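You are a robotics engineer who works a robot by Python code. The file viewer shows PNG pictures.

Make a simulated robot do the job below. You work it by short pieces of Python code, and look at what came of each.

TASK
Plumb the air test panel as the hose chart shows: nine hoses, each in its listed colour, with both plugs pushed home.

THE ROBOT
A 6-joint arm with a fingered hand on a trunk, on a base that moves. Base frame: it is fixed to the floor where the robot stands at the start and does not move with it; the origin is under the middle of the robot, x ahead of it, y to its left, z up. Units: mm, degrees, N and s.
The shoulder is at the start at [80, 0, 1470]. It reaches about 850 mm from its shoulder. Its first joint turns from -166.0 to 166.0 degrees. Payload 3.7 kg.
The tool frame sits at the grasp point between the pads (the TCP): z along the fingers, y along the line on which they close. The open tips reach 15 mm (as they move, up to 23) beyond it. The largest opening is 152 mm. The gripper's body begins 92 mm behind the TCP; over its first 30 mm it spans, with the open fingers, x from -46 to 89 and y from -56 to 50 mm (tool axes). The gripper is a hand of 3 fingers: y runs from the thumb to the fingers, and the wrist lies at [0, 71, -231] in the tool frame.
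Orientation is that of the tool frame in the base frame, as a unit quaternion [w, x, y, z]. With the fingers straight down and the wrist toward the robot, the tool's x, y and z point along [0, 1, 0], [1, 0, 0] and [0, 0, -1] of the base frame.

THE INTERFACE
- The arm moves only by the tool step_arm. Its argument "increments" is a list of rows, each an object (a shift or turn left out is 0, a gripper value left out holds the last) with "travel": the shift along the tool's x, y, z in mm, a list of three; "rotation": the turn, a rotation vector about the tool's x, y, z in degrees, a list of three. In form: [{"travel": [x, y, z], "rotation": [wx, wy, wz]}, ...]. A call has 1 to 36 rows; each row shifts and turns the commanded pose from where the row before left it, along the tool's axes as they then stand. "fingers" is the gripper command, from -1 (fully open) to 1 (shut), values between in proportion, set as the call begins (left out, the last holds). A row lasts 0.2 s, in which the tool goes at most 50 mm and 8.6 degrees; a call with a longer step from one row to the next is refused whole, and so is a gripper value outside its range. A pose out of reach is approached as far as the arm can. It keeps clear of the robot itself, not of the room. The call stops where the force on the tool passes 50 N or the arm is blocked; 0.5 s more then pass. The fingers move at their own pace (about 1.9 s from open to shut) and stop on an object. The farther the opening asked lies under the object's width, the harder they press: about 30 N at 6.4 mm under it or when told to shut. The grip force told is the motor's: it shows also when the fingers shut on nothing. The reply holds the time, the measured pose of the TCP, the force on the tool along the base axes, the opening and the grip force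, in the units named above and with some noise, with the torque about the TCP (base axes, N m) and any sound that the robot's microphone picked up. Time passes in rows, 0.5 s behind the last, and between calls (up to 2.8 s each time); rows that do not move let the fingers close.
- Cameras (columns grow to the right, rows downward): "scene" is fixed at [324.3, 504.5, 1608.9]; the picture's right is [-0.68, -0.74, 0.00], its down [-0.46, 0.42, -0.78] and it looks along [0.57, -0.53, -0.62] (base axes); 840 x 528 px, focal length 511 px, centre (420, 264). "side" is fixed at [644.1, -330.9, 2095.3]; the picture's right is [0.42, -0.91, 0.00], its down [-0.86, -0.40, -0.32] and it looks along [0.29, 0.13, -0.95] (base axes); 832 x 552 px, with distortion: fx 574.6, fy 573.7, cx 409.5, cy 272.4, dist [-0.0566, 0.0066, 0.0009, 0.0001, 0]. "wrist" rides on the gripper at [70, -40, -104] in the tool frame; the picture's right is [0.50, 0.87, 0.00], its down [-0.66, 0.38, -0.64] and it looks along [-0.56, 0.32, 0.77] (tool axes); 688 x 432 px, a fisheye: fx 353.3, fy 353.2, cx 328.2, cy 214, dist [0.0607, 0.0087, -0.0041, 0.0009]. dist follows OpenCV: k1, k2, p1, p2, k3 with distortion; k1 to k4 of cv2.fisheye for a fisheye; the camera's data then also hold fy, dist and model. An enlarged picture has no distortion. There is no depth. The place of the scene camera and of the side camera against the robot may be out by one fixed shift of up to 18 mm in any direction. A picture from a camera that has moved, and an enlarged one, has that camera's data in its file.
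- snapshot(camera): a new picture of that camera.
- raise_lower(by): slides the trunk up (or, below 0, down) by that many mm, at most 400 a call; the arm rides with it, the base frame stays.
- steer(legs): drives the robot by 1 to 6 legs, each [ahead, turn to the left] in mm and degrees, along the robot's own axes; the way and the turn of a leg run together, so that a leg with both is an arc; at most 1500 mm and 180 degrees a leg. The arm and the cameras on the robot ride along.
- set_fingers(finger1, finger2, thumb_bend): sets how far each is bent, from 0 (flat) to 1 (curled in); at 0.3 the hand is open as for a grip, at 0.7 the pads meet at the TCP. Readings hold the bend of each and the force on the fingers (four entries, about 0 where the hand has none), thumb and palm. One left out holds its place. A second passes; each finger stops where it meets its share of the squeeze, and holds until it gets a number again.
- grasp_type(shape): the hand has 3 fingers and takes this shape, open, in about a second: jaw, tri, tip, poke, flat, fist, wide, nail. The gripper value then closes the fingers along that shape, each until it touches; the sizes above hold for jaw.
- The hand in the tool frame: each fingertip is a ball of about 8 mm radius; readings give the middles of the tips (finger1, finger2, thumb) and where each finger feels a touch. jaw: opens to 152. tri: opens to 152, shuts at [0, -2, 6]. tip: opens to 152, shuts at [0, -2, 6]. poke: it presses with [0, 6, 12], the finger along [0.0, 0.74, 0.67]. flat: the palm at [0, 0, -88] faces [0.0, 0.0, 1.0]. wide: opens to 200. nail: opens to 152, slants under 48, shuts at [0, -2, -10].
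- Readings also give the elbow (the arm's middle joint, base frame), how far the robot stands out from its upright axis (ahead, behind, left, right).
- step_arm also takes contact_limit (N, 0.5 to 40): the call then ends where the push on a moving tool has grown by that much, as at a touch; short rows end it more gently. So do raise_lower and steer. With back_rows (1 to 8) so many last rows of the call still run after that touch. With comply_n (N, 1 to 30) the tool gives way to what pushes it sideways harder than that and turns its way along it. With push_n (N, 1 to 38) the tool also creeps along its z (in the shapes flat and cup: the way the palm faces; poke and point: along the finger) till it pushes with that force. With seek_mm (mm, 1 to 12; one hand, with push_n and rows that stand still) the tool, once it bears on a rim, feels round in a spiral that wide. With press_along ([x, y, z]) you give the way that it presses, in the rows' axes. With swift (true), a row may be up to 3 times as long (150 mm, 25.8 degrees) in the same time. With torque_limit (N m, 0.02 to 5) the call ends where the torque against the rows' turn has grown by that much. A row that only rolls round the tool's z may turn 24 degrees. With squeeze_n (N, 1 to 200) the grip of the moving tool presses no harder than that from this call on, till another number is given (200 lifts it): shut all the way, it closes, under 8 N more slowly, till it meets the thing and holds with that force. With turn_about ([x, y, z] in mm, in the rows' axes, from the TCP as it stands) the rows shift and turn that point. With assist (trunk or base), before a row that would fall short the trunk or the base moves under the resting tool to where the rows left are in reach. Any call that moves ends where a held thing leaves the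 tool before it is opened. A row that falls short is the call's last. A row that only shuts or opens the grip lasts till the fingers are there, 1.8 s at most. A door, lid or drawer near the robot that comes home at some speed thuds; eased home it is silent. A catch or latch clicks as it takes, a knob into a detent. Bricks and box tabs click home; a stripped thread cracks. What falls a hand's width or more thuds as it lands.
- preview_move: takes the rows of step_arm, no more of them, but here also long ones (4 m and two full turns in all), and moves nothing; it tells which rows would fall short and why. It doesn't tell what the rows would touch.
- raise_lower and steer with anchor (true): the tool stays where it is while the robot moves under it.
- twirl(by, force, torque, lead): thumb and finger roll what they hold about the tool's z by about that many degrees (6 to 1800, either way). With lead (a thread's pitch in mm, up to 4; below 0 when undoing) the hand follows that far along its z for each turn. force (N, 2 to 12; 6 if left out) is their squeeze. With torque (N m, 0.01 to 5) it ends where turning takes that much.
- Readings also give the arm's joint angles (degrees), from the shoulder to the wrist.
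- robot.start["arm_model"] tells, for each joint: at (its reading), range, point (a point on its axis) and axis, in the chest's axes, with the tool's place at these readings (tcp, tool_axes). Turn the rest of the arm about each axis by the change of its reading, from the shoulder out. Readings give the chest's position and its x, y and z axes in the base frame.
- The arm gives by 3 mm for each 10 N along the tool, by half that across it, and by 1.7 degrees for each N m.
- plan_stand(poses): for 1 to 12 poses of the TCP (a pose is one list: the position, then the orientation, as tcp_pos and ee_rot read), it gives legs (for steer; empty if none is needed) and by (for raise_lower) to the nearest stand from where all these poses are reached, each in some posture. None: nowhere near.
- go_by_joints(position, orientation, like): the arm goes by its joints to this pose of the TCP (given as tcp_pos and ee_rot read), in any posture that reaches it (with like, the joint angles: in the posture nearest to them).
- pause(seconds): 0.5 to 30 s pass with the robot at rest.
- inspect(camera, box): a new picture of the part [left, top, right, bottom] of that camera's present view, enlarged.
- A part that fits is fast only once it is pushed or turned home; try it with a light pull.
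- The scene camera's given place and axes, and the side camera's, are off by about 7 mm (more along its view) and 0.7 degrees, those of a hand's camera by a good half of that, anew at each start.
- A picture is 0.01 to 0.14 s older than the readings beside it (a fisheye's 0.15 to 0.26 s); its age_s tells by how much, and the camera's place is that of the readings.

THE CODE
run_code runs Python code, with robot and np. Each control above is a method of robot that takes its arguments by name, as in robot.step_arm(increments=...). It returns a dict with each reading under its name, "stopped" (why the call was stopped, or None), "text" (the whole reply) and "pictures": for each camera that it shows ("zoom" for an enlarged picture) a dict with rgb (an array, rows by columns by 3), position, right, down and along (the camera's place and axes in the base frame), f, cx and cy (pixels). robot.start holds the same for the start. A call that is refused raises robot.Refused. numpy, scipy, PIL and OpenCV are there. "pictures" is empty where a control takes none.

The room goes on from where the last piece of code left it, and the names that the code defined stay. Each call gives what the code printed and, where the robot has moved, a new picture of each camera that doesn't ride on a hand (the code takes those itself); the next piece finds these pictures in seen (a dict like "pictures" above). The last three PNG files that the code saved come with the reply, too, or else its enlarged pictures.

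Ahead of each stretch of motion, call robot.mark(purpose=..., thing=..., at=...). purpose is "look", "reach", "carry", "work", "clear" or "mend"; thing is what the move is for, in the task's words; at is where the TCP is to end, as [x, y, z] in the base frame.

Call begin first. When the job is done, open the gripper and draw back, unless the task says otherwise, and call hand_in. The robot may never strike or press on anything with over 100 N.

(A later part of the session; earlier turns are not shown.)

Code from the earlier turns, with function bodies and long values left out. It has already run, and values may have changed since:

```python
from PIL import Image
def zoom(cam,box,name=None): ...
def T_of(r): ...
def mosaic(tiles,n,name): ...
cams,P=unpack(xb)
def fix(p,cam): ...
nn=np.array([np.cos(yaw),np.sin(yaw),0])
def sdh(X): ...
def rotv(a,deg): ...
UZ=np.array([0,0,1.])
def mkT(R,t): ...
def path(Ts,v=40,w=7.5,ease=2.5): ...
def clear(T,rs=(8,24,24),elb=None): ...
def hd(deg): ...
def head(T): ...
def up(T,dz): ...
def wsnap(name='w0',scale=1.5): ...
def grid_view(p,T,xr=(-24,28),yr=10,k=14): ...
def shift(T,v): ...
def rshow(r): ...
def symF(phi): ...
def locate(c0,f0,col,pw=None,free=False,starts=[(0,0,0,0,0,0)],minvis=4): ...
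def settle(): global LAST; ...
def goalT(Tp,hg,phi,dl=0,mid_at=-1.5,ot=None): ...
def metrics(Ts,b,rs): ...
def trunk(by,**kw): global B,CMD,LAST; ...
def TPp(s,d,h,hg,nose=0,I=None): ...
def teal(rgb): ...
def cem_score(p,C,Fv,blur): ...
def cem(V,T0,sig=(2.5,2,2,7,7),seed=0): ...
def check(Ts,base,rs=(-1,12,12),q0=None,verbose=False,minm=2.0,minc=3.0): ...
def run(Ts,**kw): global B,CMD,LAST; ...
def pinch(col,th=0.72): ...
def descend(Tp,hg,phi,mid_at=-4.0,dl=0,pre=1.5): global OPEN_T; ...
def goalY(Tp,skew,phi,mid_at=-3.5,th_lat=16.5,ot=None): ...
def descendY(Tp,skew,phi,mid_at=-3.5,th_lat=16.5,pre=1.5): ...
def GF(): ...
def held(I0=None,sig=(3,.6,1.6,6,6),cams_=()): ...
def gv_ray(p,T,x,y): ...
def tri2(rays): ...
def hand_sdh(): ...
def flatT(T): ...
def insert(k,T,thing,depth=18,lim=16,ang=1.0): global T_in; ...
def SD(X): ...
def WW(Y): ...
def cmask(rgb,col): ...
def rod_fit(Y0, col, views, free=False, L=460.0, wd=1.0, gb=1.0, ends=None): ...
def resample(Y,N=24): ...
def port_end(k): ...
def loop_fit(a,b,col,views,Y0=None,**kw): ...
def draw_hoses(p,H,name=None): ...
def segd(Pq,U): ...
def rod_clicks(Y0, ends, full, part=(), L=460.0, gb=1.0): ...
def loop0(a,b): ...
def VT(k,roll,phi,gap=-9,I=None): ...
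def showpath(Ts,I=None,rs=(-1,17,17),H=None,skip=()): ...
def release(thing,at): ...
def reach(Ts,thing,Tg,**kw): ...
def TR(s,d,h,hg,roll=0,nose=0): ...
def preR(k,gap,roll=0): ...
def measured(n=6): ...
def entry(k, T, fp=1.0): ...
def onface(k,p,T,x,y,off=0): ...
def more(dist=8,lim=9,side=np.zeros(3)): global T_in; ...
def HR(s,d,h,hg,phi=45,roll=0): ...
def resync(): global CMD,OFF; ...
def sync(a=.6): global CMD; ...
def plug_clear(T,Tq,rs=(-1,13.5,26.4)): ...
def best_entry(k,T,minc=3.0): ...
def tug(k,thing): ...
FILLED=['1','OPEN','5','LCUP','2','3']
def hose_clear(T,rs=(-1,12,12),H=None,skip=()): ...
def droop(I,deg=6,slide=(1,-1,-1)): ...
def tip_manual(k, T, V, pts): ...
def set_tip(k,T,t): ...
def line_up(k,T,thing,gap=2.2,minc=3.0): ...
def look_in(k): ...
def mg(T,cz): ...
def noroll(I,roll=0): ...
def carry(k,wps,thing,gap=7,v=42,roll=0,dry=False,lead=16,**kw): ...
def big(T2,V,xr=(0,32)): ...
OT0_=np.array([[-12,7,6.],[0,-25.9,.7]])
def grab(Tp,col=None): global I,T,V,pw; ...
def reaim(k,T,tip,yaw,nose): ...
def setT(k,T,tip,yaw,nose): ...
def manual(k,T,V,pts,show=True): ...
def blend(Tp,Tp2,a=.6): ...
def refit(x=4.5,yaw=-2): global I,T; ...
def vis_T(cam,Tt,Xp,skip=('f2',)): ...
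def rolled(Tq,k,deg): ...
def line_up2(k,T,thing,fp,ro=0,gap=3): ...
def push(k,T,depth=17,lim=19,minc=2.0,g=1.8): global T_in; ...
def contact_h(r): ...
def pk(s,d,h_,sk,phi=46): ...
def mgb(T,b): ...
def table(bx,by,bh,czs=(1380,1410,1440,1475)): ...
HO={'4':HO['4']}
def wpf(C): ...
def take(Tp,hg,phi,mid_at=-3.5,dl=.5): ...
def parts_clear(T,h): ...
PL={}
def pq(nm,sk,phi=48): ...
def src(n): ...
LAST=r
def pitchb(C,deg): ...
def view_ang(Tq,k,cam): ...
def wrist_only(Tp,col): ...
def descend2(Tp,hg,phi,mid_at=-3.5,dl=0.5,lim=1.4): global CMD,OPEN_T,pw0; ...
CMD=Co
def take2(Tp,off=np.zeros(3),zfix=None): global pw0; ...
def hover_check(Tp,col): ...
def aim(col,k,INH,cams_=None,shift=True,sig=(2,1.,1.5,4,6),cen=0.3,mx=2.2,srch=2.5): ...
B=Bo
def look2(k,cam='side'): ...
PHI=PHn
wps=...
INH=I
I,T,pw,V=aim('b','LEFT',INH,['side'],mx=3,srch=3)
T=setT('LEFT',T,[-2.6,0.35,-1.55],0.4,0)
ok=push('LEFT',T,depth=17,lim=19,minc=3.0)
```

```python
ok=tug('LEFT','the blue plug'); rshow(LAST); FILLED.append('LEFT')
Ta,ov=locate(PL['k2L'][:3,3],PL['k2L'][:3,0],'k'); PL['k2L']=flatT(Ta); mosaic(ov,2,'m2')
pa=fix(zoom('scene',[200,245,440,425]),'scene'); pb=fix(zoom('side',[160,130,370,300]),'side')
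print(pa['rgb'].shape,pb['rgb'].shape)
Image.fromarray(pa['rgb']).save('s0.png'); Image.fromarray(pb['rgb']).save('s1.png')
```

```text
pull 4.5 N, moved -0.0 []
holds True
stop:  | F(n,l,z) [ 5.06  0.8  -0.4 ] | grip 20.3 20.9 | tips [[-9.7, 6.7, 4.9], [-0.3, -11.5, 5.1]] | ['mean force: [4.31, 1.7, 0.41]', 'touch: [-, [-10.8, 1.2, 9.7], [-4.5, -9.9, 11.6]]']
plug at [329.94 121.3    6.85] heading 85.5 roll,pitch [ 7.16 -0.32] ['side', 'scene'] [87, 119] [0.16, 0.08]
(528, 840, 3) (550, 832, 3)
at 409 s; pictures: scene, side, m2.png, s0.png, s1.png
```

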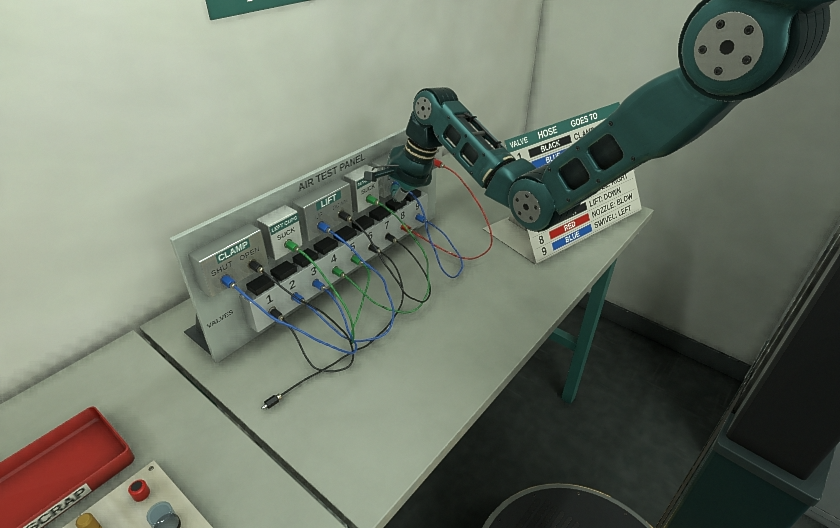

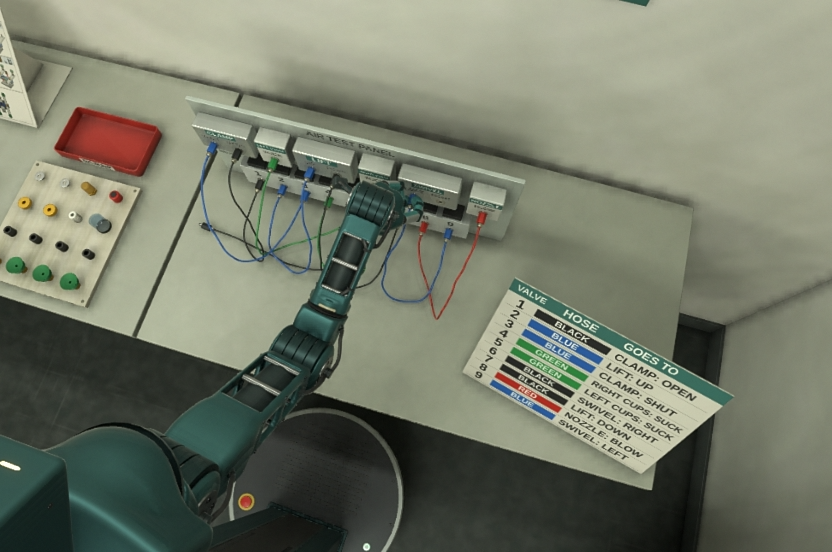

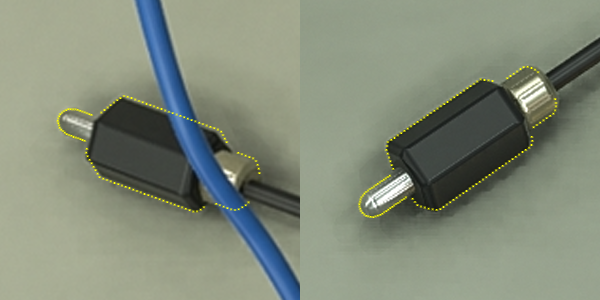

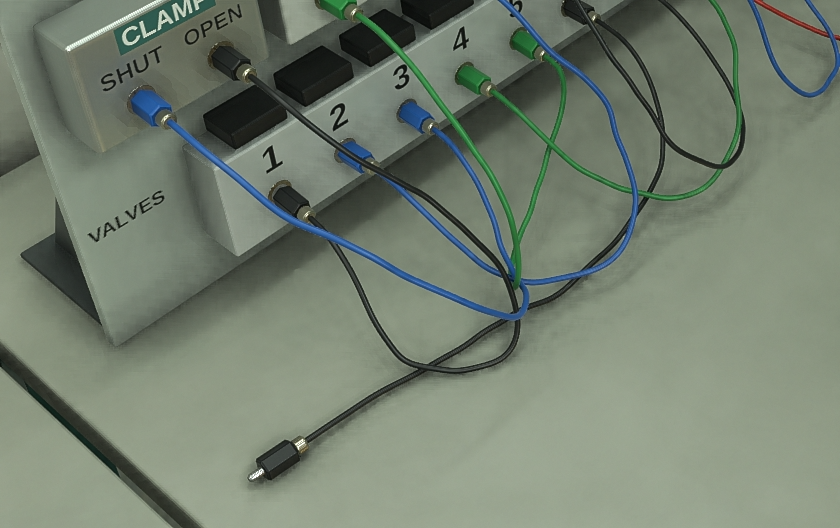

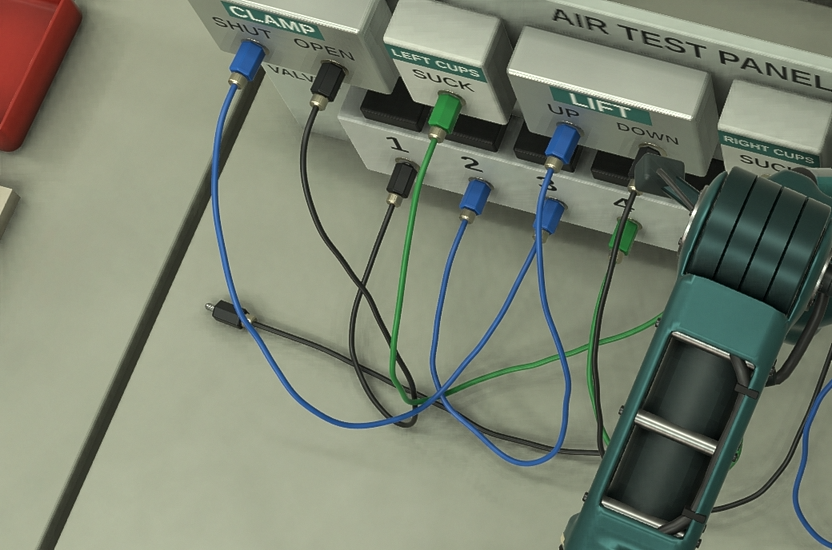

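```python
Y0,en=loop0('3','SHUT'); HO['3']=rod_clicks(Y0,en,[(pa,[(433,127),(465,160),(488,200),(500,240),(512,272),(526,295),(520,316),(490,313),(440,293),(380,262),(320,234),(270,208),(220,168),(172,124)]),(pb,[(541,236),(520,280),(495,325),(465,368),(438,398),(400,418),(360,426),(320,415),(288,385),(262,345),(236,300),(220,245),(216,180),(222,125),(234,86)])])
Y0,en=loop0('1','OPEN'); HO['1']=rod_clicks(Y0,en,[(pa,[(310,215),(340,255),(362,295),(382,335),(410,362),(450,370),(495,362),(516,338),(512,295),(495,255),(455,220),(410,190),(360,162),(310,125),(252,77)]),(pb,[(392,203),(378,245),(360,290),(352,340),(360,380),(382,410),(408,426),(415,400),(403,360),(382,325),(355,280),(320,235),(305,190),(306,145),(317,105)])])
Y0,en=loop0('5','LCUP'); HO['5']=rod_clicks(Y0,en,[(pa,[(543,55),(563,80),(558,125),(545,165),(530,210),(518,245),(516,288),(516,250),(505,205),(478,155),(445,108),(405,58),(355,14)])],[(pb,[(660,320),(600,342),(540,362),(480,378),(440,393),(410,402),(394,370),(400,310),(405,250),(415,195),(435,138)])])
Y0,en=loop0('2','UP'); HO['2']=rod_clicks(Y0,en,[(pb,[(467,220),(450,260),(438,315),(433,365),(442,400),(475,432),(520,462),(555,452),(567,400),(562,355),(545,295),(540,235),(551,168)])],[(pa,[(374,168),(410,192),(445,225),(475,258),(505,277),(540,283),(585,272),(620,245),(635,205),(628,160),(607,105),(570,65),(530,35),(500,0)])])
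for k in '3152': print(k,HO[k].round(0).astype(int).tolist())
Image.fromarray(np.hstack([draw_hoses(pa,[HO[k] for k in '3152'])[:528],draw_hoses(pb,[HO[k] for k in '3152'])[:528]])).save('m1.png')
Tp=PL['k2L']
for ph in(42,46,50):
  for sk in(10,0,-10,-20,-28,-36,-45):
    Tg=goalT(Tp,head(Tp)+sk,ph,mid_at=-5,ot=OT0_)
    print(ph,sk,[mg(Tg,cz) for cz in(1370,1390,1410,1430)],{n:v for n,v in hose_clear(Tg,(-1,14,26)).items() if v[0]<12},min((v,n) for n,v in clear(Tg,(-1,14,26)).items() if n!='table'))
```

```text
3 [[110, 30, 75], [113, 49, 73], [117, 69, 69], [122, 86, 61], [129, 103, 52], [137, 119, 43], [146, 136, 38], [154, 154, 39], [164, 170, 45], [177, 183, 54], [191, 192, 66], [205, 195, 79], [219, 192, 93], [231, 184, 107], [241, 175, 121], [252, 164, 135], [262, 152, 147], [272, 138, 157], [280, 122, 166], [287, 105, 173], [291, 87, 182], [294, 69, 190], [295, 50, 197], [293, 30, 200]]
1 [[221, 30, 75], [222, 49, 69], [225, 67, 60], [229, 83, 49], [233, 98, 36], [234, 113, 23], [230, 129, 12], [220, 144, 5], [204, 157, 2], [187, 166, 4], [172, 168, 16], [166, 161, 33], [164, 153, 52], [166, 146, 70], [173, 138, 87], [182, 129, 103], [191, 121, 118], [202, 112, 133], [213, 105, 148], [223, 96, 163], [231, 84, 177], [236, 68, 188], [238, 50, 196], [238, 30, 200]]
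5 [[0, 30, 75], [5, 49, 71], [17, 63, 65], [33, 73, 58], [50, 81, 51], [66, 89, 43], [83, 97, 35], [100, 105, 29], [118, 114, 25], [135, 125, 25], [148, 138, 29], [158, 153, 38], [164, 162, 55], [166, 166, 74], [163, 164, 94], [161, 157, 112], [160, 146, 128], [159, 132, 143], [159, 118, 157], [159, 103, 170], [159, 87, 182], [159, 69, 191], [159, 50, 197], [158, 30, 200]]
2 [[165, 30, 75], [166, 50, 76], [165, 70, 74], [165, 89, 68], [164, 107, 58], [163, 124, 48], [157, 140, 38], [144, 153, 30], [127, 161, 25], [108, 169, 23], [89, 174, 26], [71, 174, 34], [58, 168, 48], [51, 160, 65], [48, 152, 83], [47, 143, 100], [48, 133, 118], [54, 121, 133], [61, 109, 147], [69, 96, 160], [73, 82, 174], [76, 67, 187], [78, 50, 196], [78, 30, 201]]
42 10 [None, None, None, None] {'3': (-8, 'cam', 306), '1': (-32, 'flange', 380), '5': (1, 'wrist', 446), 'POPEN': (-21, 'wrist'), 'PLCUP': (-1, 'wrist')} ((-6.8, 'wrist'), 'upper')
42 0 [None, None, None, None] {'3': (-2, 'palm', 306), '1': (-39, 'flange', 366), '5': (-9, 'wrist', 433), 'POPEN': (1, 'wrist'), 'PLCUP': (0, 'wrist')} ((14.6, 'wrist'), 'upper')
42 -10 [None, None, None, None] {'3': (-16, 'palm', 300), '1': (-23, 'flange', 360), '5': (-10, 'wrist', 413)} ((37.6, 'wrist'), 'upper')
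42 -20 [None, None, None, None] {'3': (-30, 'palm', 293), '1': (-6, 'flange', 353), '5': (-3, 'wrist', 400)} ((61.7, 'wrist'), 'upper')
42 -28 [25, 12, None, None] {'3': (-40, 'palm', 286), '1': (7, 'wrist', 366), '5': (7, 'wrist', 386)} ((81.3, 'wrist'), 'upper')
42 -36 [30, 28, 15, None] {'3': (-37, 'palm', 286)} ((100.6, 'wrist'), 'upper')
42 -45 [34, 37, 29, 17] {'3': (-24, 'palm', 286)} ((108.5, 'f2'), 'manif')
46 10 [None, None, None, None] {'3': (-10, 'cam', 300), '1': (-27, 'flange', 366), '5': (-15, 'wrist', 446), 'POPEN': (-12, 'wrist'), 'PLCUP': (-16, 'wrist')} ((-8.1, 'wrist'), 'upper')
46 0 [None, None, None, None] {'3': (-4, 'cam', 300), '1': (-41, 'flange', 360), '5': (-25, 'wrist', 426), 'POPEN': (11, 'wrist'), 'PLCUP': (-9, 'wrist')} ((15.7, 'wrist'), 'upper')
46 -10 [None, None, None, None] {'3': (-12, 'palm', 286), '1': (-25, 'flange', 353), '5': (-24, 'wrist', 406), 'PLCUP': (11, 'wrist')} ((41.1, 'wrist'), 'upper')
46 -20 [11, None, None, None] {'3': (-28, 'palm', 280), '1': (-6, 'flange', 346), '5': (-12, 'wrist', 386)} ((67.5, 'wrist'), 'upper')
46 -28 [29, 19, None, None] {'3': (-41, 'palm', 280), '1': (10, 'flange', 340), '5': (1, 'wrist', 373)} ((88.8, 'wrist'), 'upper')
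46 -36 [32, 32, 22, None] {'3': (-38, 'palm', 280)} ((102.4, 'f2'), 'manif')
46 -45 [37, 41, 33, 23] {'3': (-23, 'palm', 280)} ((109.2, 'f2'), 'manif')
50 10 [None, None, None, None] {'3': (-9, 'cam', 293), '1': (-22, 'flange', 360), '5': (-29, 'wrist', 446), 'POPEN': (0, 'wrist'), 'PLCUP': (-28, 'wrist')} ((-9.4, 'wrist'), 'upper')
50 0 [None, None, None, None] {'3': (-9, 'cam', 286), '1': (-39, 'flange', 346), '5': (-40, 'wrist', 426), 'PLCUP': (-14, 'wrist')} ((16.7, 'wrist'), 'upper')
50 -10 [None, None, None, None] {'3': (-9, 'palm', 280), '1': (-26, 'flange', 340), '5': (-35, 'wrist', 400)} ((44.5, 'wrist'), 'upper')
50 -20 [16, None, None, None] {'3': (-26, 'palm', 273), '1': (-7, 'flange', 333), '5': (-19, 'wrist', 380)} ((73.0, 'wrist'), 'upper')
50 -28 [31, 23, None, None] {'3': (-39, 'palm', 266), '1': (9, 'flange', 326), '5': (-4, 'wrist', 366)} ((95.7, 'f2'), 'manif')
50 -36 [34, 35, 26, 8] {'3': (-38, 'palm', 266)} ((103.4, 'f2'), 'manif')
50 -45 [39, 43, 36, 26] {'3': (-22, 'palm', 266)} ((109.5, 'f2'), 'manif')
at 409 s; pictures: m1.png
```

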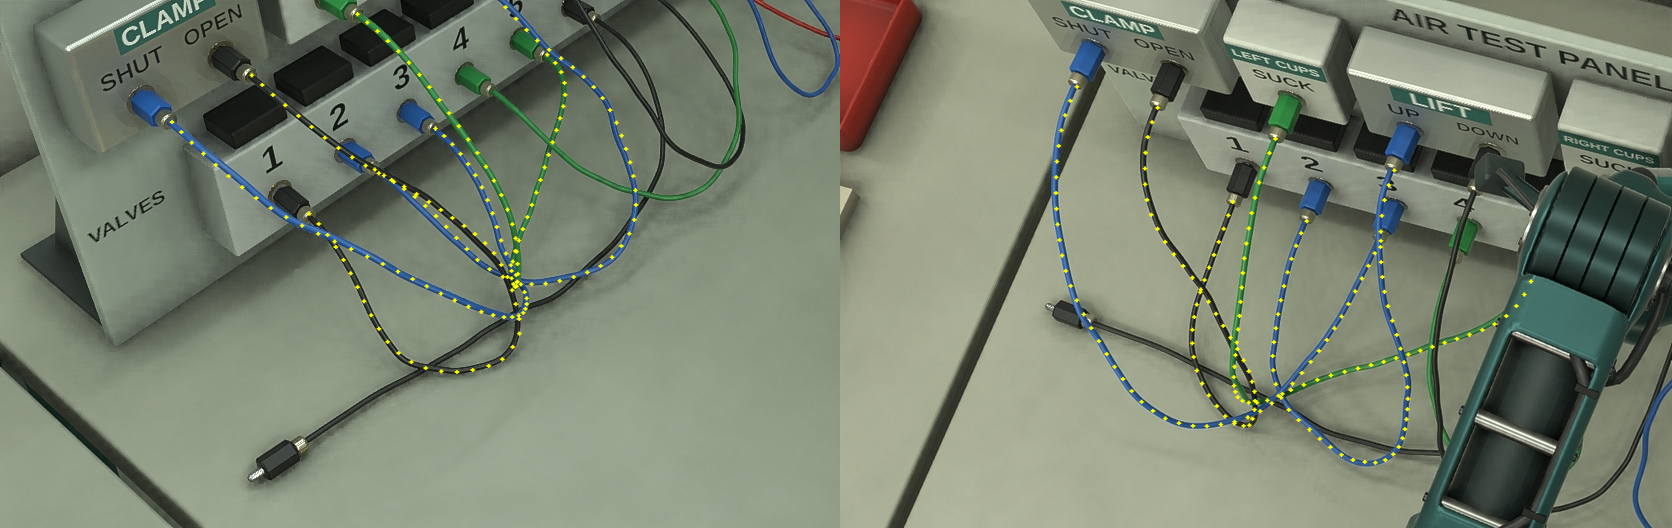

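```python
HO['9']=loop0('9','LEFT')[0]
C0=T_of(LAST); Tq=C0@symF(PHI); u=Tq[:3,2]; print(sdh(Tq[:3,3]),head(Tq))
Tp=PL['k2L']; hg=head(Tp)-34; PHn=49
Tg=goalT(Tp,hg,PHn,dl=0.7,mid_at=-4.5,ot=OT0_); lf=np.cross(UZ,hd(hg))
Ts_=shift(up(Tg,24),lf*62); DZ=75
wp=[C0,shift(C0,u*13-nn*8),HR(-122,100,222,6,52,-27),HR(20,180,212,22,56,-32),HR(215,222,178,40,55,-26),HR(340,212,128,49,51,-8),up(Ts_,DZ)]
Ts=path(wp); showpath(Ts); check(Ts,B,(-1,17,17))
Bo=B; B=(Bo[0],Bo[1],Bo[2],Bo[3]-DZ)
print('descent'); showpath([up(Ts_,a) for a in(50,25,0)])
Ts2=path([Ts_,shift(up(Tg,23),lf*14),up(Tg,14)],v=8); showpath(Ts2); check(Ts2,B,(-1,17,17)); B=Bo
```

```text
[-136.12   16.08  205.8 ] -4.466660135384938
[-133.   18.  212.] -4 m 14 ((9.7, 'f1'), 'upper') {'4': (12, 'th', 433), '9': (12, 'f2', 460), 'PLEFT': (3, 'f2')}
[-129.   37.  220.] -3 m 11 ((29.4, 'f2'), 'upper') {'PLEFT': (12, 'f2')}
[-126.   70.  221.] 2 m 11 ((61.0, 'f2'), 'upper') {}
[-122.  102.  222.] 7 m 12 ((92.6, 'f2'), 'upper') {}
[-99. 132. 221.] 13 m 13 ((120.7, 'f2'), 'upper') {}
[-66. 150. 219.] 17 m 14 ((137.9, 'f2'), 'upper') {}
[-31. 163. 216.] 20 m 16 ((150.7, 'f2'), 'upper') {}
[  5. 175. 213.] 24 m 14 ((161.9, 'f2'), 'upper') {}
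[ 41. 187. 210.] 27 m 13 ((173.5, 'f2'), 'upper') {}
[ 77. 199. 205.] 31 m 12 ((172.6, 'th'), 'table') {}
[113. 210. 199.] 34 m 12 ((167.7, 'th'), 'table') {}
[150. 218. 193.] 38 m 13 ((162.2, 'th'), 'table') {}
[187. 222. 185.] 40 m 15 ((156.2, 'th'), 'table') {}
[225. 221. 175.] 43 m 19 ((149.6, 'th'), 'table') {}
[261. 219. 163.] 45 m 23 ((141.8, 'th'), 'table') {}
[297. 216. 148.] 47 m 27 ((131.1, 'th'), 'table') {}
[332. 213. 132.] 49 m 32 ((119.0, 'th'), 'table') {}
[355. 193. 118.] 50 m 33 ((109.0, 'th'), 'table') {}
[361. 172. 112.] 51 m 34 ((103.1, 'f2'), 'table') {}
[363. 165. 111.] 52 m 35 ((101.0, 'f2'), 'table') {}
OK rows 20 margin (11.3, 1, [7.0, 27.0, 92.0, 14.0, -104.0, 39.0]) jump 14.1 {'upper': (9.7, 'f1', 0)}
descent
[363. 165.  86.] 52 m 26 ((76.0, 'f2'), 'table') {}
[363. 165.  61.] 52 m 30 ((51.0, 'f2'), 'table') {}
[363. 165.  36.] 52 m 35 ((26.0, 'f2'), 'table') {}
[362. 164.  36.] 52 m 35 ((26.0, 'f2'), 'table') {}
[359. 160.  36.] 52 m 34 ((26.0, 'f2'), 'table') {'3': (11, 'palm', 286)}
[354. 154.  35.] 52 m 34 ((25.9, 'f2'), 'table') {'3': (3, 'palm', 286)}
[350. 148.  35.] 52 m 34 ((25.8, 'f2'), 'table') {'3': (-4, 'palm', 286)}
[345. 142.  35.] 52 m 34 ((25.7, 'f2'), 'table') {'3': (-11, 'palm', 286)}
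[340. 136.  35.] 52 m 34 ((25.5, 'f2'), 'table') {'3': (-13, 'palm', 306)}
[336. 131.  35.] 52 m 34 ((25.2, 'f2'), 'table') {'3': (-19, 'palm', 286)}
[331. 125.  34.] 52 m 34 ((24.2, 'f2'), 'table') {'3': (-25, 'palm', 286)}
[327. 120.  30.] 52 m 35 ((20.0, 'f2'), 'table') {'3': (-32, 'palm', 280)}
[325. 117.  27.] 52 m 35 ((17.0, 'f2'), 'table') {'3': (-36, 'palm', 280)}
[324. 116.  26.] 52 m 35 ((16.0, 'f2'), 'table') {'3': (-38, 'palm', 280)}
OK rows 11 margin (34.1, 6, [-29.0, 31.0, 54.0, 42.0, -81.0, 15.0]) jump 2.8 {'table': (16.0, 'f2', 10)}
at 409 s; pictures: none, as the robot has not moved
```

```python
release('the blue plug in LEFT',wp[2]); sync(); print(LAST['bend'])
wp[0]=CMD; wp[1]=shift(CMD,u*13-nn*8); Ts=path(wp); PHI=PHn
reach(Ts,'black hose from valve 6, free plug',Tg); r=trunk(-DZ); rshow(r); print(B,LAST['bend']); resync()
```

```text
stop:  | F(n,l,z) [-1.17 -0.44 -0.1 ] | grip 0.3 0.0 | tips [[-12.0, 6.1, 5.8], [0.0, -24.9, 0.5]] | ['mean force: [1.23, 0.11, 0.39]', 'touch: [-, [-9.8, -0.6, 9.8], -]']
sync [ 1.9 -0.1  0.3] [-0.1  0.3  0. ] F [-1.1 -0.6 -0.1]
[1.0, 0.66, 0.58]
OK rows 20 margin (10.9, 1, [7.0, 26.0, 93.0, 14.0, -104.0, 39.0]) jump 14.1 {'upper': (13.4, 'f1', 0)}
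stop:  | F(n,l,z) [-0.06  1.02 -0.3 ] | grip 0.0 0.0 | tips [[-11.8, 6.5, 5.6], [0.0, -24.9, 0.5]] | []
stop:  | F(n,l,z) [-0.47 -0.44  0.1 ] | grip 0.1 0.0 | tips [[-11.8, 6.5, 5.6], [0.0, -24.9, 0.5]] | []
(414.6, -118.9, np.float64(5.675816252942677), 1396.6) [1.0, 0.67, 0.58]
offset [-1.4  0.6 -1.4] [ 0.1 -0.2  0.2]
at 416 s; pictures: scene, side
```

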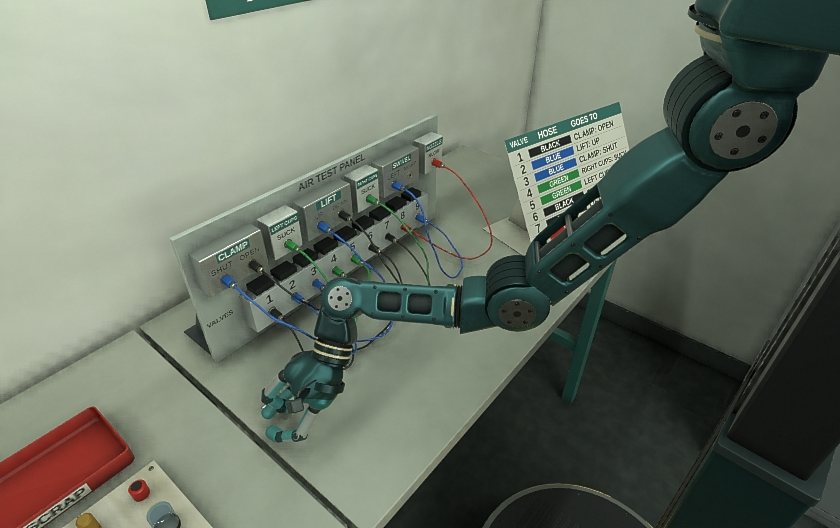

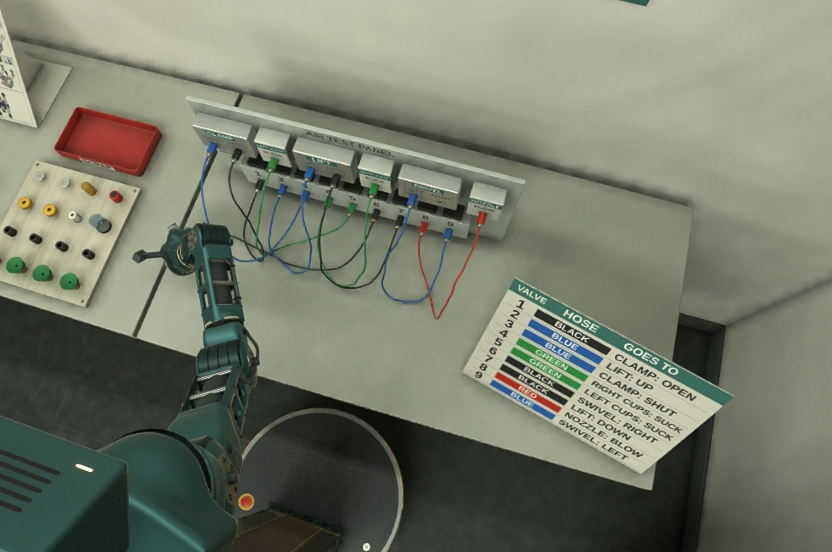

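```python
pa9=fix(zoom('scene',[330,150,530,320]),'scene'); pb9=fix(zoom('side',[290,160,500,330]),'side')
Image.fromarray(np.hstack([draw_hoses(pa9,[HO[k] for k in '4789'])[:528],draw_hoses(pb9,[HO[k] for k in '4789'])[:528]])).save('s0.png')
Ts2=path([CMD,shift(up(Tg,23),lf*14),up(Tg,14)],v=5,ease=1.5)
r=reach(Ts2+Ts2[-1:],'black hose from valve 6, free plug',Tg,contact_limit=6); resync()
Tw,o=hover_check(Tp,'k'); pw=wsnap('w0')
```

```text
OK rows 16 margin (34.0, 15, [-27.0, 35.0, 46.0, 42.0, -79.0, 10.0]) jump 2.0 {'table': (16.0, 'f2', 14)}
stop:  | F(n,l,z) [-0.1   0.01  0.2 ] | grip 0.1 0.0 | tips [[-11.8, 6.5, 5.6], [0.0, -24.9, 0.5]] | []
offset [-1.7 -0.2 -2. ] [ 0.1 -0.1  0.3]
wrist only [329.16 122.83   7.02] 82.4 tool(cam)-tool(read) [-0.3  0.8  1.6] tool(cam)-CMD [-0.6  2.5 -0.5]
read/fixed [[-11.1, -13.9, 16.5], [1.0, 17.8, 15.7]] mid [-5.   1.9 16.1]
cam/wrist [[-9.8, -15.2, 17.9], [0.6, 17.1, 17.0]] mid [-4.6  0.9 17.5]
cmd/fixed [[-10.8, -15.5, 18.5], [1.5, 16.1, 17.8]] mid [-4.7  0.3 18.2]
at 419 s; pictures: scene, side, s0.png, m1.png, w0.png
```

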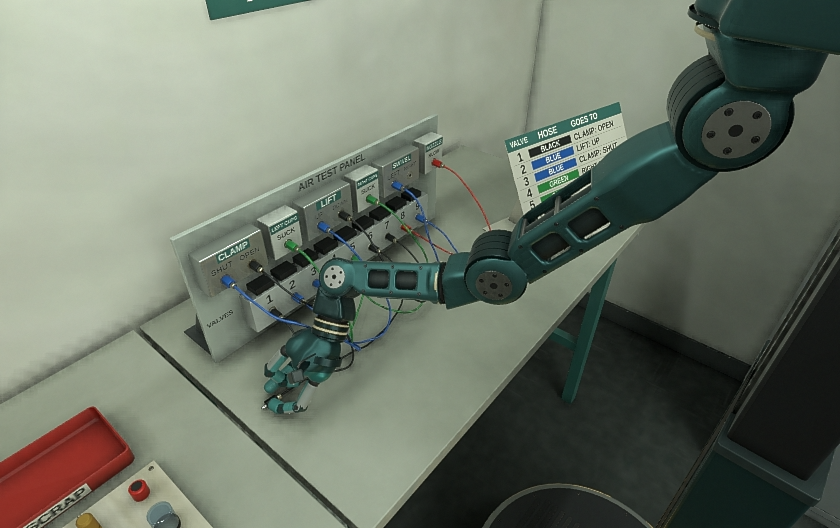

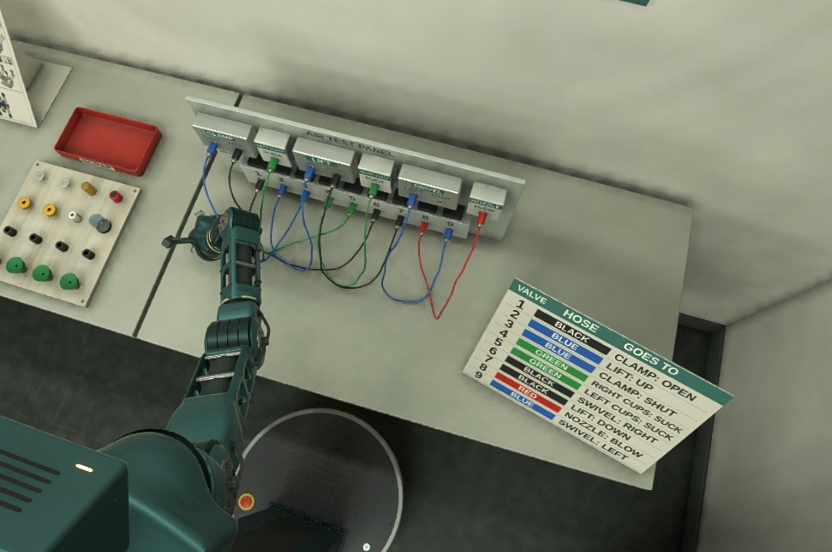

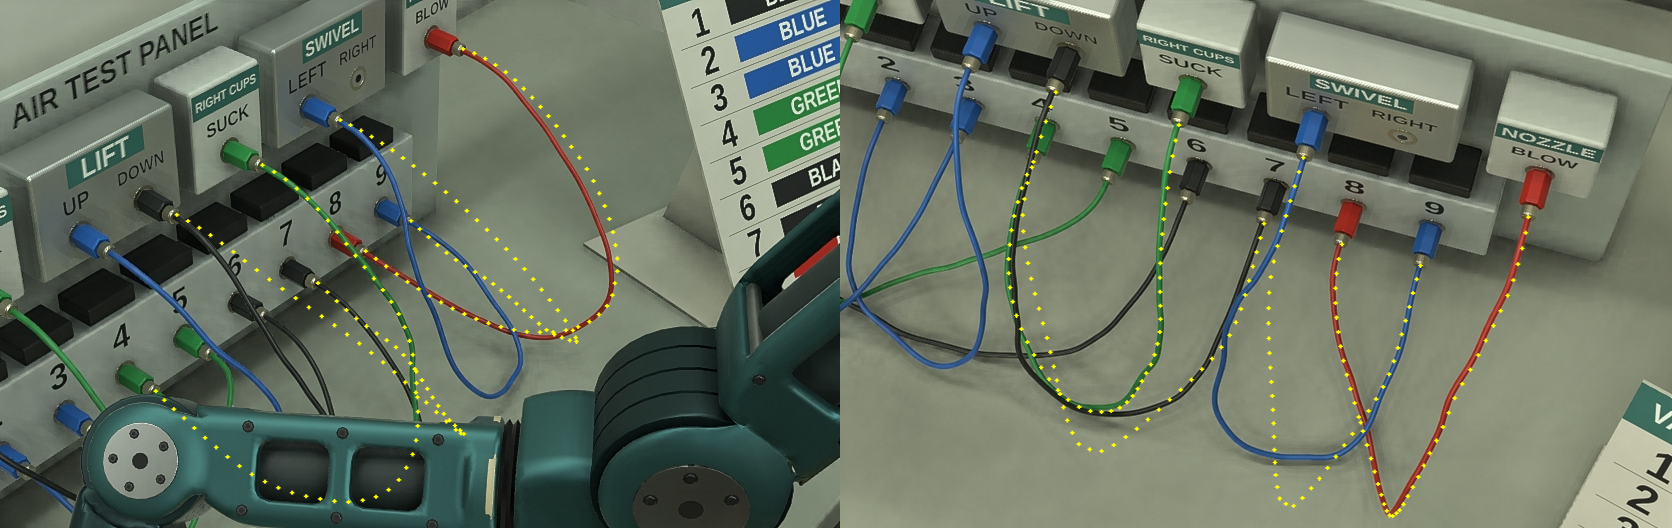

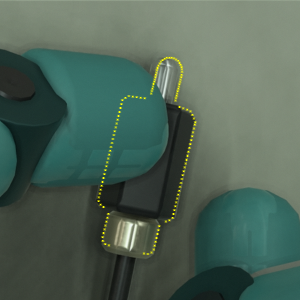

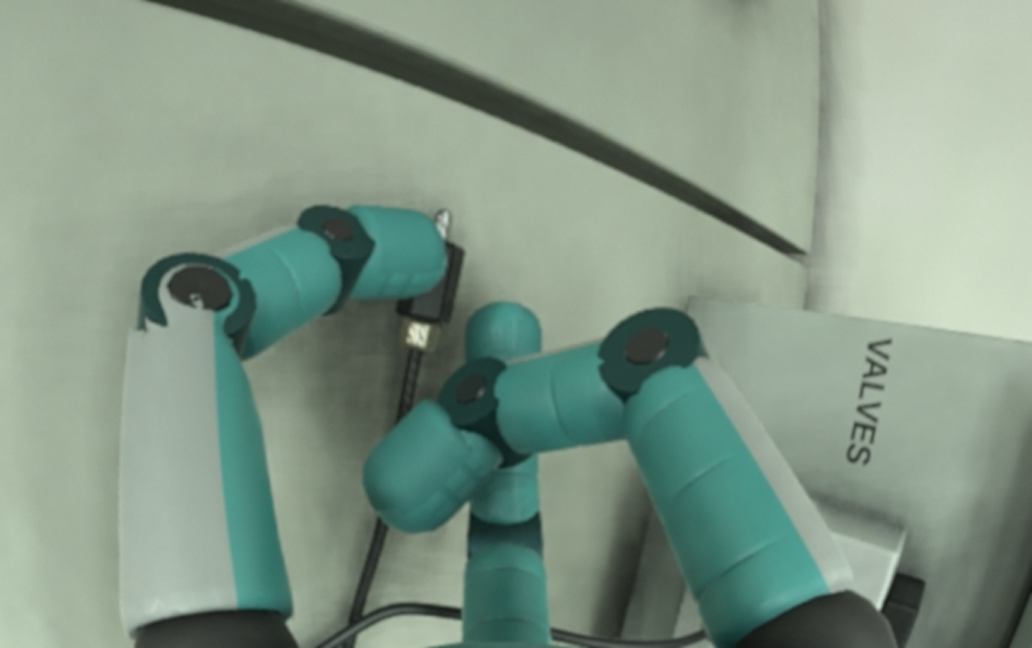

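```python
f_=hd(head(Tp)); take2(Tp,-np.cross(UZ,f_)*1.0-f_*1.2)
```

```text
OK rows 6 margin (28.0, 5, [-27.0, 36.0, 40.0, 43.0, -75.0, 7.0]) jump 1.7 {'table': (2.6, 'th', 5)}
STOPPED stopped in row 6: the force on the tool changed by as much as was asked; the commanded pose now lies on the row's line, as far along as the tool got
stop: stopped in row 6: the force on the tool changed by as much a | F(n,l,z) [0.14 0.99 0.2 ] | grip 0.1 0.0 | tips [[-11.8, 6.5, 5.6], [0.0, -23.3, -0.3]] | []
tips at plug [[-12.2, -15.8, 5.1], [-0.8, 14.7, 5.4]] [1.0, 0.67, 0.58] below goal -0.0
stop:  | F(n,l,z) [-0.75  0.41  3.7 ] | grip 23.5 22.3 | tips [[-8.8, 5.5, 4.7], [0.5, -11.7, 5.3]] | ['mean force: [-0.24, -0.14, 1.77]', 'touch: [-, [-9.9, 1.4, 8.8], [-4.4, -9.7, 9.0]]']
[1.0, 0.69, 0.68] [[-10.2 -14.4   8.1]
 [  0.8   1.8   7.3]]
held [19.3] pos [ 3.91  0.77 -7.83] yaw 5.3 pitch(nose down) -4.3 roll 2.0 | tips [[-4.3, -9.9, 8.5], [-2.5, 9.6, 7.7]] | at [327.03 113.97   9.74] 56.9
at 422 s; pictures: scene, side, m1.png
```

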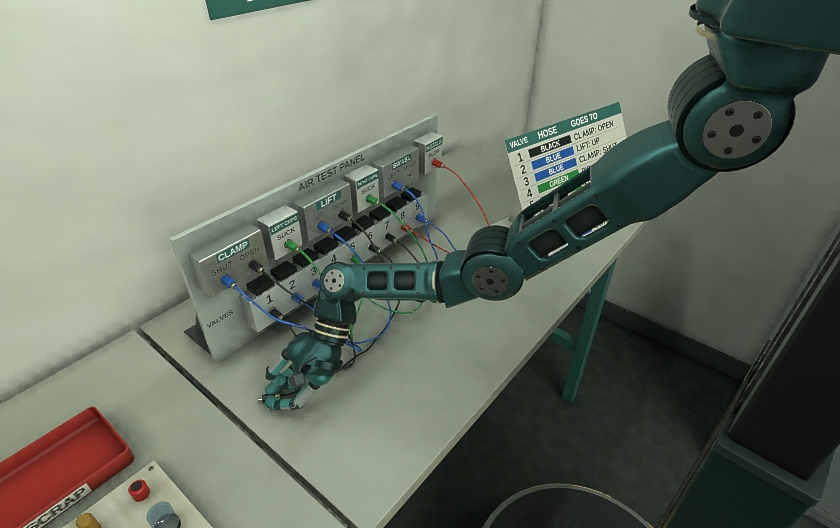

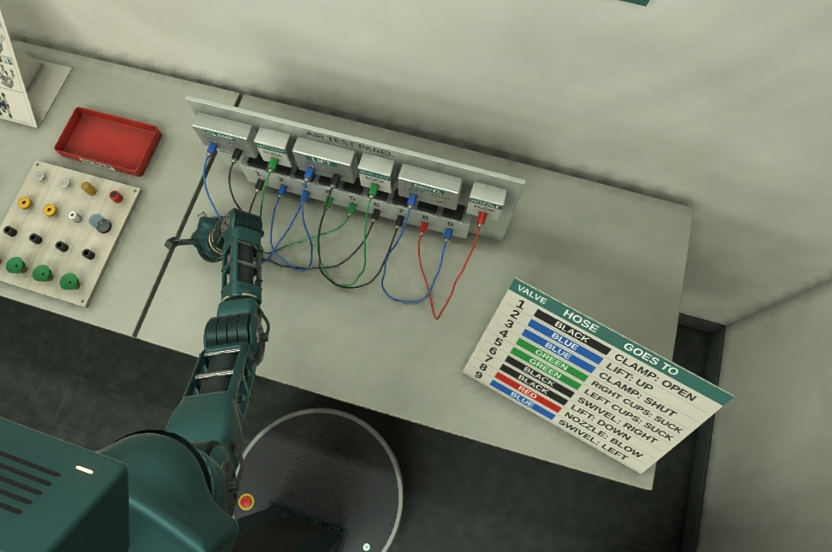

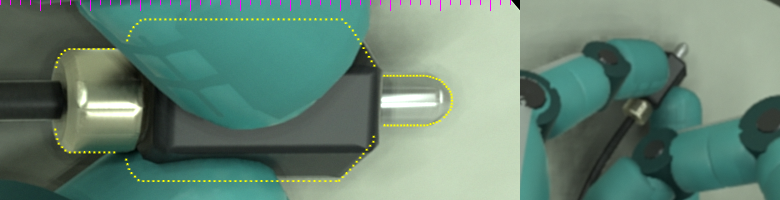

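```python
Y0,en=loop0('9','LEFT'); HO['9']=rod_clicks(Y0,en,[(pa9,[(404,221),(435,238),(470,265),(497,300),(517,335),(520,365),(508,388),(488,397),(462,380),(438,335),(420,280),(407,230),(398,185),(378,148),(340,120)]),(pb9,[(581,262),(572,320),(555,370),(535,415),(515,447),(470,458),(415,452),(385,425),(376,385),(385,335),(405,295),(440,250),(456,205),(466,155)])])
print(HO['9'].round(0).astype(int).tolist())
INH=GF()@mkT(rotv([0,0,1],1.5)@rotv([0,1,0],-9),[5.2,.4,-8.6])
wl=[CMD,TR(329,120,19,54,0,9),TR(345,165,22,56,-3,9),TR(332,225,25,60,-10,9),TR(305,270,28,64,-17,9)]
Tl=path(wl,v=25); showpath(Tl,noroll(INH),(-1,12,12)); check(Tl,B,(-1,12,12))
Bo=B; Co=CMD.copy(); B=(Bo[0],Bo[1],Bo[2],Bo[3]+75); CMD=up(wl[-1],75)
wps=[TR(180,256,130,52,-28,7),TR(15,215,168,32,-32,5),TR(-130,152,198,13,-29,3),TR(-194,92,204,3,-23,1)]
Ts=carry('RIGHT',wps,'black hose plug to SWIVEL RIGHT',roll=-21,dry=True)
print([(ro,vis_T('side',preR('RIGHT',3,ro),P['RIGHT']-3*nn),hose_clear(preR('RIGHT',-9,ro))['9']) for ro in(-18,-21,-24)])
B=Bo; CMD=Co
```

```text
[[-221, 30, 75], [-223, 49, 69], [-225, 68, 62], [-224, 87, 55], [-222, 104, 46], [-220, 121, 35], [-215, 138, 24], [-205, 151, 14], [-188, 161, 9], [-169, 167, 10], [-150, 171, 15], [-133, 170, 25], [-120, 164, 39], [-114, 155, 56], [-111, 145, 74], [-111, 136, 92], [-113, 127, 110], [-117, 117, 127], [-123, 105, 142], [-130, 94, 157], [-138, 82, 172], [-141, 67, 185], [-141, 49, 195], [-138, 30, 200]]
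[329. 114.  10.] 54 m 37 ((8.7, 'f2'), 'table') {'3': (-42, 'palm', 273), '1': (13, 'f2', 93), '5': (12, 'wrist', 360)}
[330. 123.  20.] 54 m 34 ((18.6, 'f2'), 'table') {'3': (-30, 'palm', 273)}
[339. 145.  21.] 55 m 32 ((20.7, 'f2'), 'table') {'3': (-12, 'palm', 260)}
[345. 167.  22.] 56 m 32 ((22.0, 'f2'), 'table') {'3': (8, 'palm', 266)}
[343. 190.  23.] 58 m 30 ((22.0, 'th'), 'table') {}
[336. 213.  24.] 59 m 29 ((21.5, 'th'), 'table') {}
[328. 235.  26.] 61 m 28 ((21.0, 'th'), 'table') {}
[316. 255.  27.] 63 m 27 ((20.6, 'th'), 'table') {}
[308. 266.  28.] 64 m 24 ((20.3, 'th'), 'table') {}
[305. 270.  28.] 64 m 23 ((20.2, 'th'), 'table') {}
OK rows 10 margin (23.5, 9, [-41.0, 3.0, 99.0, 26.0, -87.0, 22.0]) jump 8.2 {'table': (8.7, 'f2', 0)}
OK rows 17 margin (3.8, 12, [16.0, 12.0, 113.0, 16.0, -111.0, 26.0]) jump 11.5 {'upper': (22.6, 'f1', 16)}
[297. 269. 105.] 63 m 22 ((96.5, 'th'), 'table') {}
[271. 268. 110.] 61 m 19 ((100.5, 'th'), 'table') {}
[229. 263. 119.] 57 m 15 ((106.1, 'th'), 'table') {}
[187. 257. 128.] 53 m 11 ((112.4, 'th'), 'table') {}
[146. 250. 138.] 48 m 9 ((119.8, 'th'), 'table') {}
[105. 241. 147.] 43 m 8 ((128.4, 'th'), 'table') {}
[ 64. 230. 157.] 38 m 8 ((137.6, 'th'), 'table') {}
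[ 24. 218. 166.] 33 m 9 ((147.0, 'th'), 'table') {}
[-15. 205. 175.] 28 m 12 ((156.4, 'th'), 'table') {}
[-54. 191. 184.] 23 m 9 ((166.2, 'th'), 'table') {}
[-92. 174. 192.] 18 m 6 ((168.8, 'f2'), 'upper') {}
[-128.  154.  198.] 13 m 4 ((148.9, 'f2'), 'upper') {}
[-162.  131.  201.] 9 m 3 ((126.8, 'f2'), 'upper') {}
[-191.  102.  204.] 4 m 4 ((98.2, 'f2'), 'upper') {}
[-194.   62.  201.] 1 m 8 ((56.2, 'f1'), 'upper') {}
[-193.   37.  200.] 0 m 11 ((30.9, 'f1'), 'upper') {'9': (9, 'th', 426)}
[-193.   28.  200.] 0 m 12 ((22.6, 'f1'), 'upper') {'9': (6, 'th', 433)}
[-193.   12.  200.] 0 m 15 ((7.4, 'f1'), 'upper') {'9': (1, 'th', 440), 'PLEFT': (8, 'th')}
[(-18, (-1.3, 'wrist'), (3, 'th', 446)), (-21, (6.5, 'wrist'), (1, 'th', 440)), (-24, (15.6, 'wrist'), (-1, 'th', 440))]
at 422 s; pictures: none.png
```

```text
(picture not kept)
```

```python
robot.mark(purpose='carry',thing='black hose plug to SWIVEL RIGHT',at=[float(a) for a in preR('RIGHT',7,-23)[:3,3]])
r=run(Tl); rshow(r); print(r['bend'])
pa=fix(zoom('scene',[220,200,500,440]),'scene'); Image.fromarray(pa['rgb']).save('s0.png'); pw=wsnap('w0')
```

```text
stop:  | F(n,l,z) [-0.23 -0.17  0.  ] | grip 20.6 19.6 | tips [[-8.8, 5.5, 4.7], [0.5, -11.7, 5.3]] | ['touch: [-, [-9.8, 0.9, 9.7], [-4.2, -10.0, 10.7]]']
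[1.0, 0.68, 0.69]
at 424 s; pictures: scene, side, s0.png, w0.png
```

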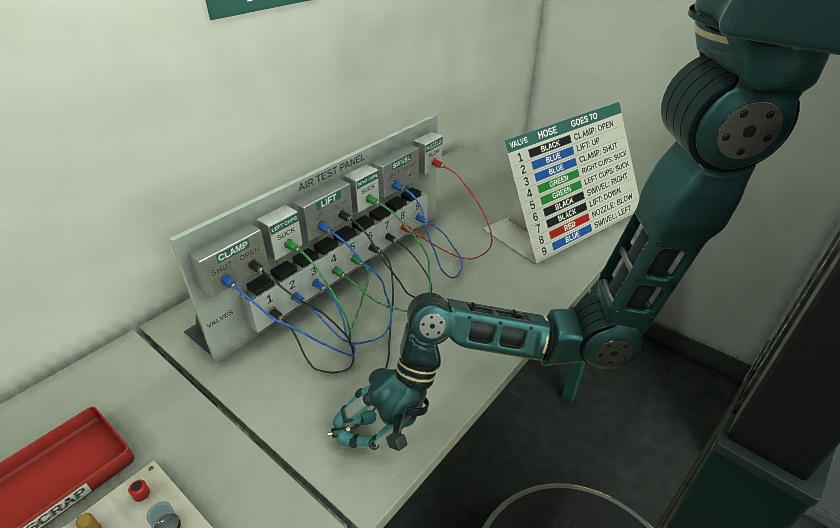

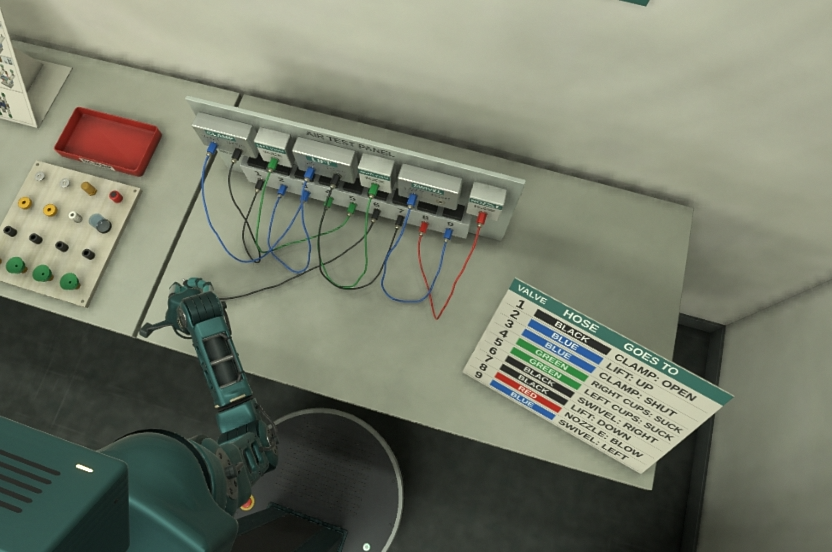

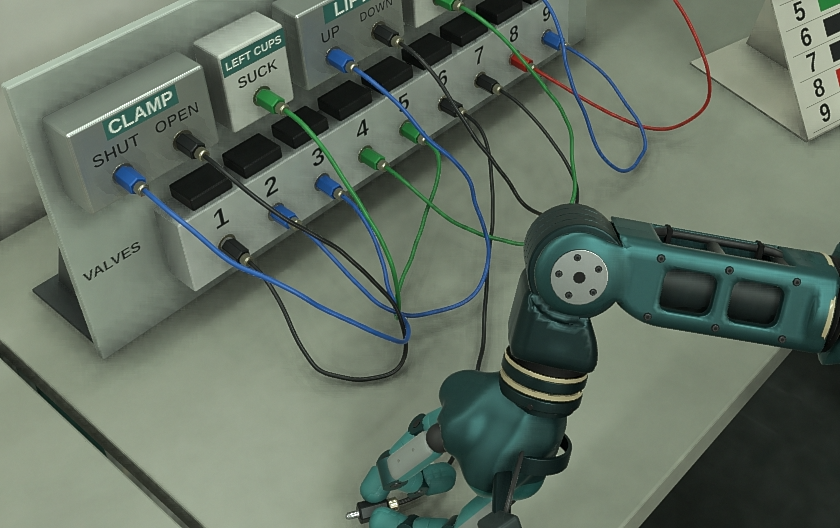

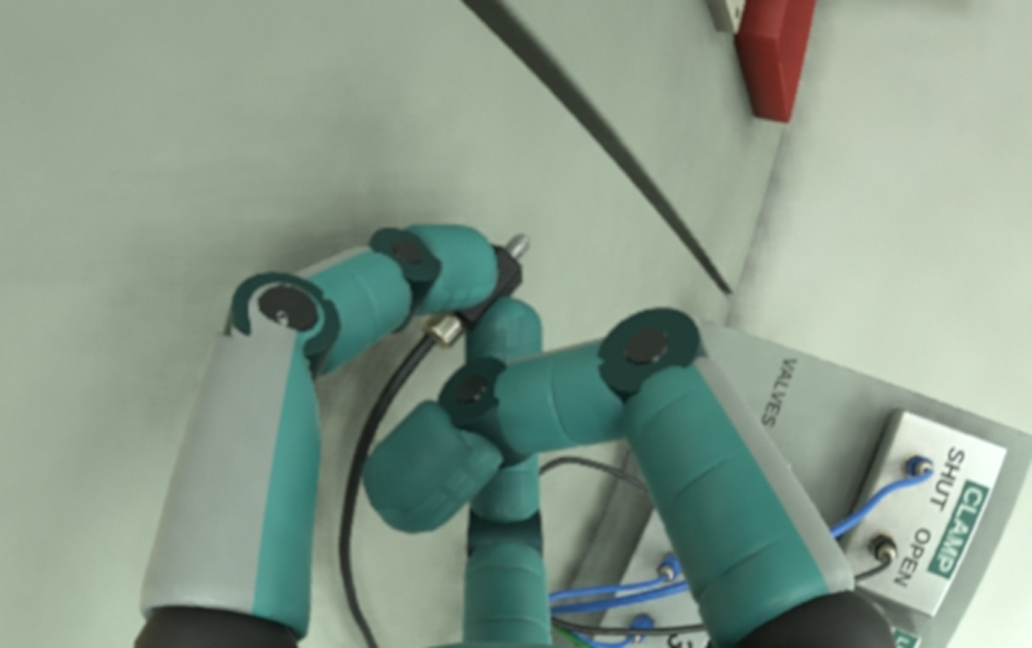

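```python
r=trunk(75); rshow(r); print(B); assert r['finger forces'][1]>13
wps=[TR(180,268,112,55,-26,7),TR(15,226,152,34,-30,5),TR(-130,152,194,13,-29,3),TR(-194,90,203,3,-24,1)]
carry('RIGHT',wps,'black hose plug to SWIVEL RIGHT',roll=-23,v=36); settle()
I,T,pw,V=aim('k','RIGHT',INH,['side'],mx=3,srch=3)
```

```text
stop:  | F(n,l,z) [-0.45 -1.05 -0.3 ] | grip 20.7 19.6 | tips [[-8.8, 5.5, 4.7], [0.5, -11.7, 5.3]] | ['touch: [-, [-10.2, 1.9, 11.1], [-4.4, -9.3, 10.3]]']
(415.9, -119.5, np.float64(5.675816252942677), 1470.7)
OK rows 20 margin (4.1, 15, [17.0, 14.0, 109.0, 16.0, -111.0, 27.0]) jump 9.5 {'upper': (22.5, 'f1', 19)}
stop:  | F(n,l,z) [-0.3  -0.67 -0.1 ] | grip 20.4 19.4 | tips [[-8.8, 5.5, 4.7], [0.5, -11.2, 4.9]] | ['touch: [-, [-9.8, 0.9, 9.3], [-3.9, -9.5, 11.6]]']
 port off [1.   0.43]; port off [0.01 0.  ];['side']
   [19.6, 19.9] to port: pos [-31.57  -1.2    4.27] yaw 2.5 pitch(nose down) -3.8 r TIP [-10.63  -0.29   5.65]
   [19.6, 20.0] to port: pos [-31.57  -1.21   4.26] yaw 2.5 pitch(nose down) -3.7 r TIP [-10.63  -0.3    5.63]
 in pinch pos [ 4.22  0.5  -9.61] yaw 2.2 pitch(nose down) -13.4
at 431 s; pictures: scene, side, m1.png
```

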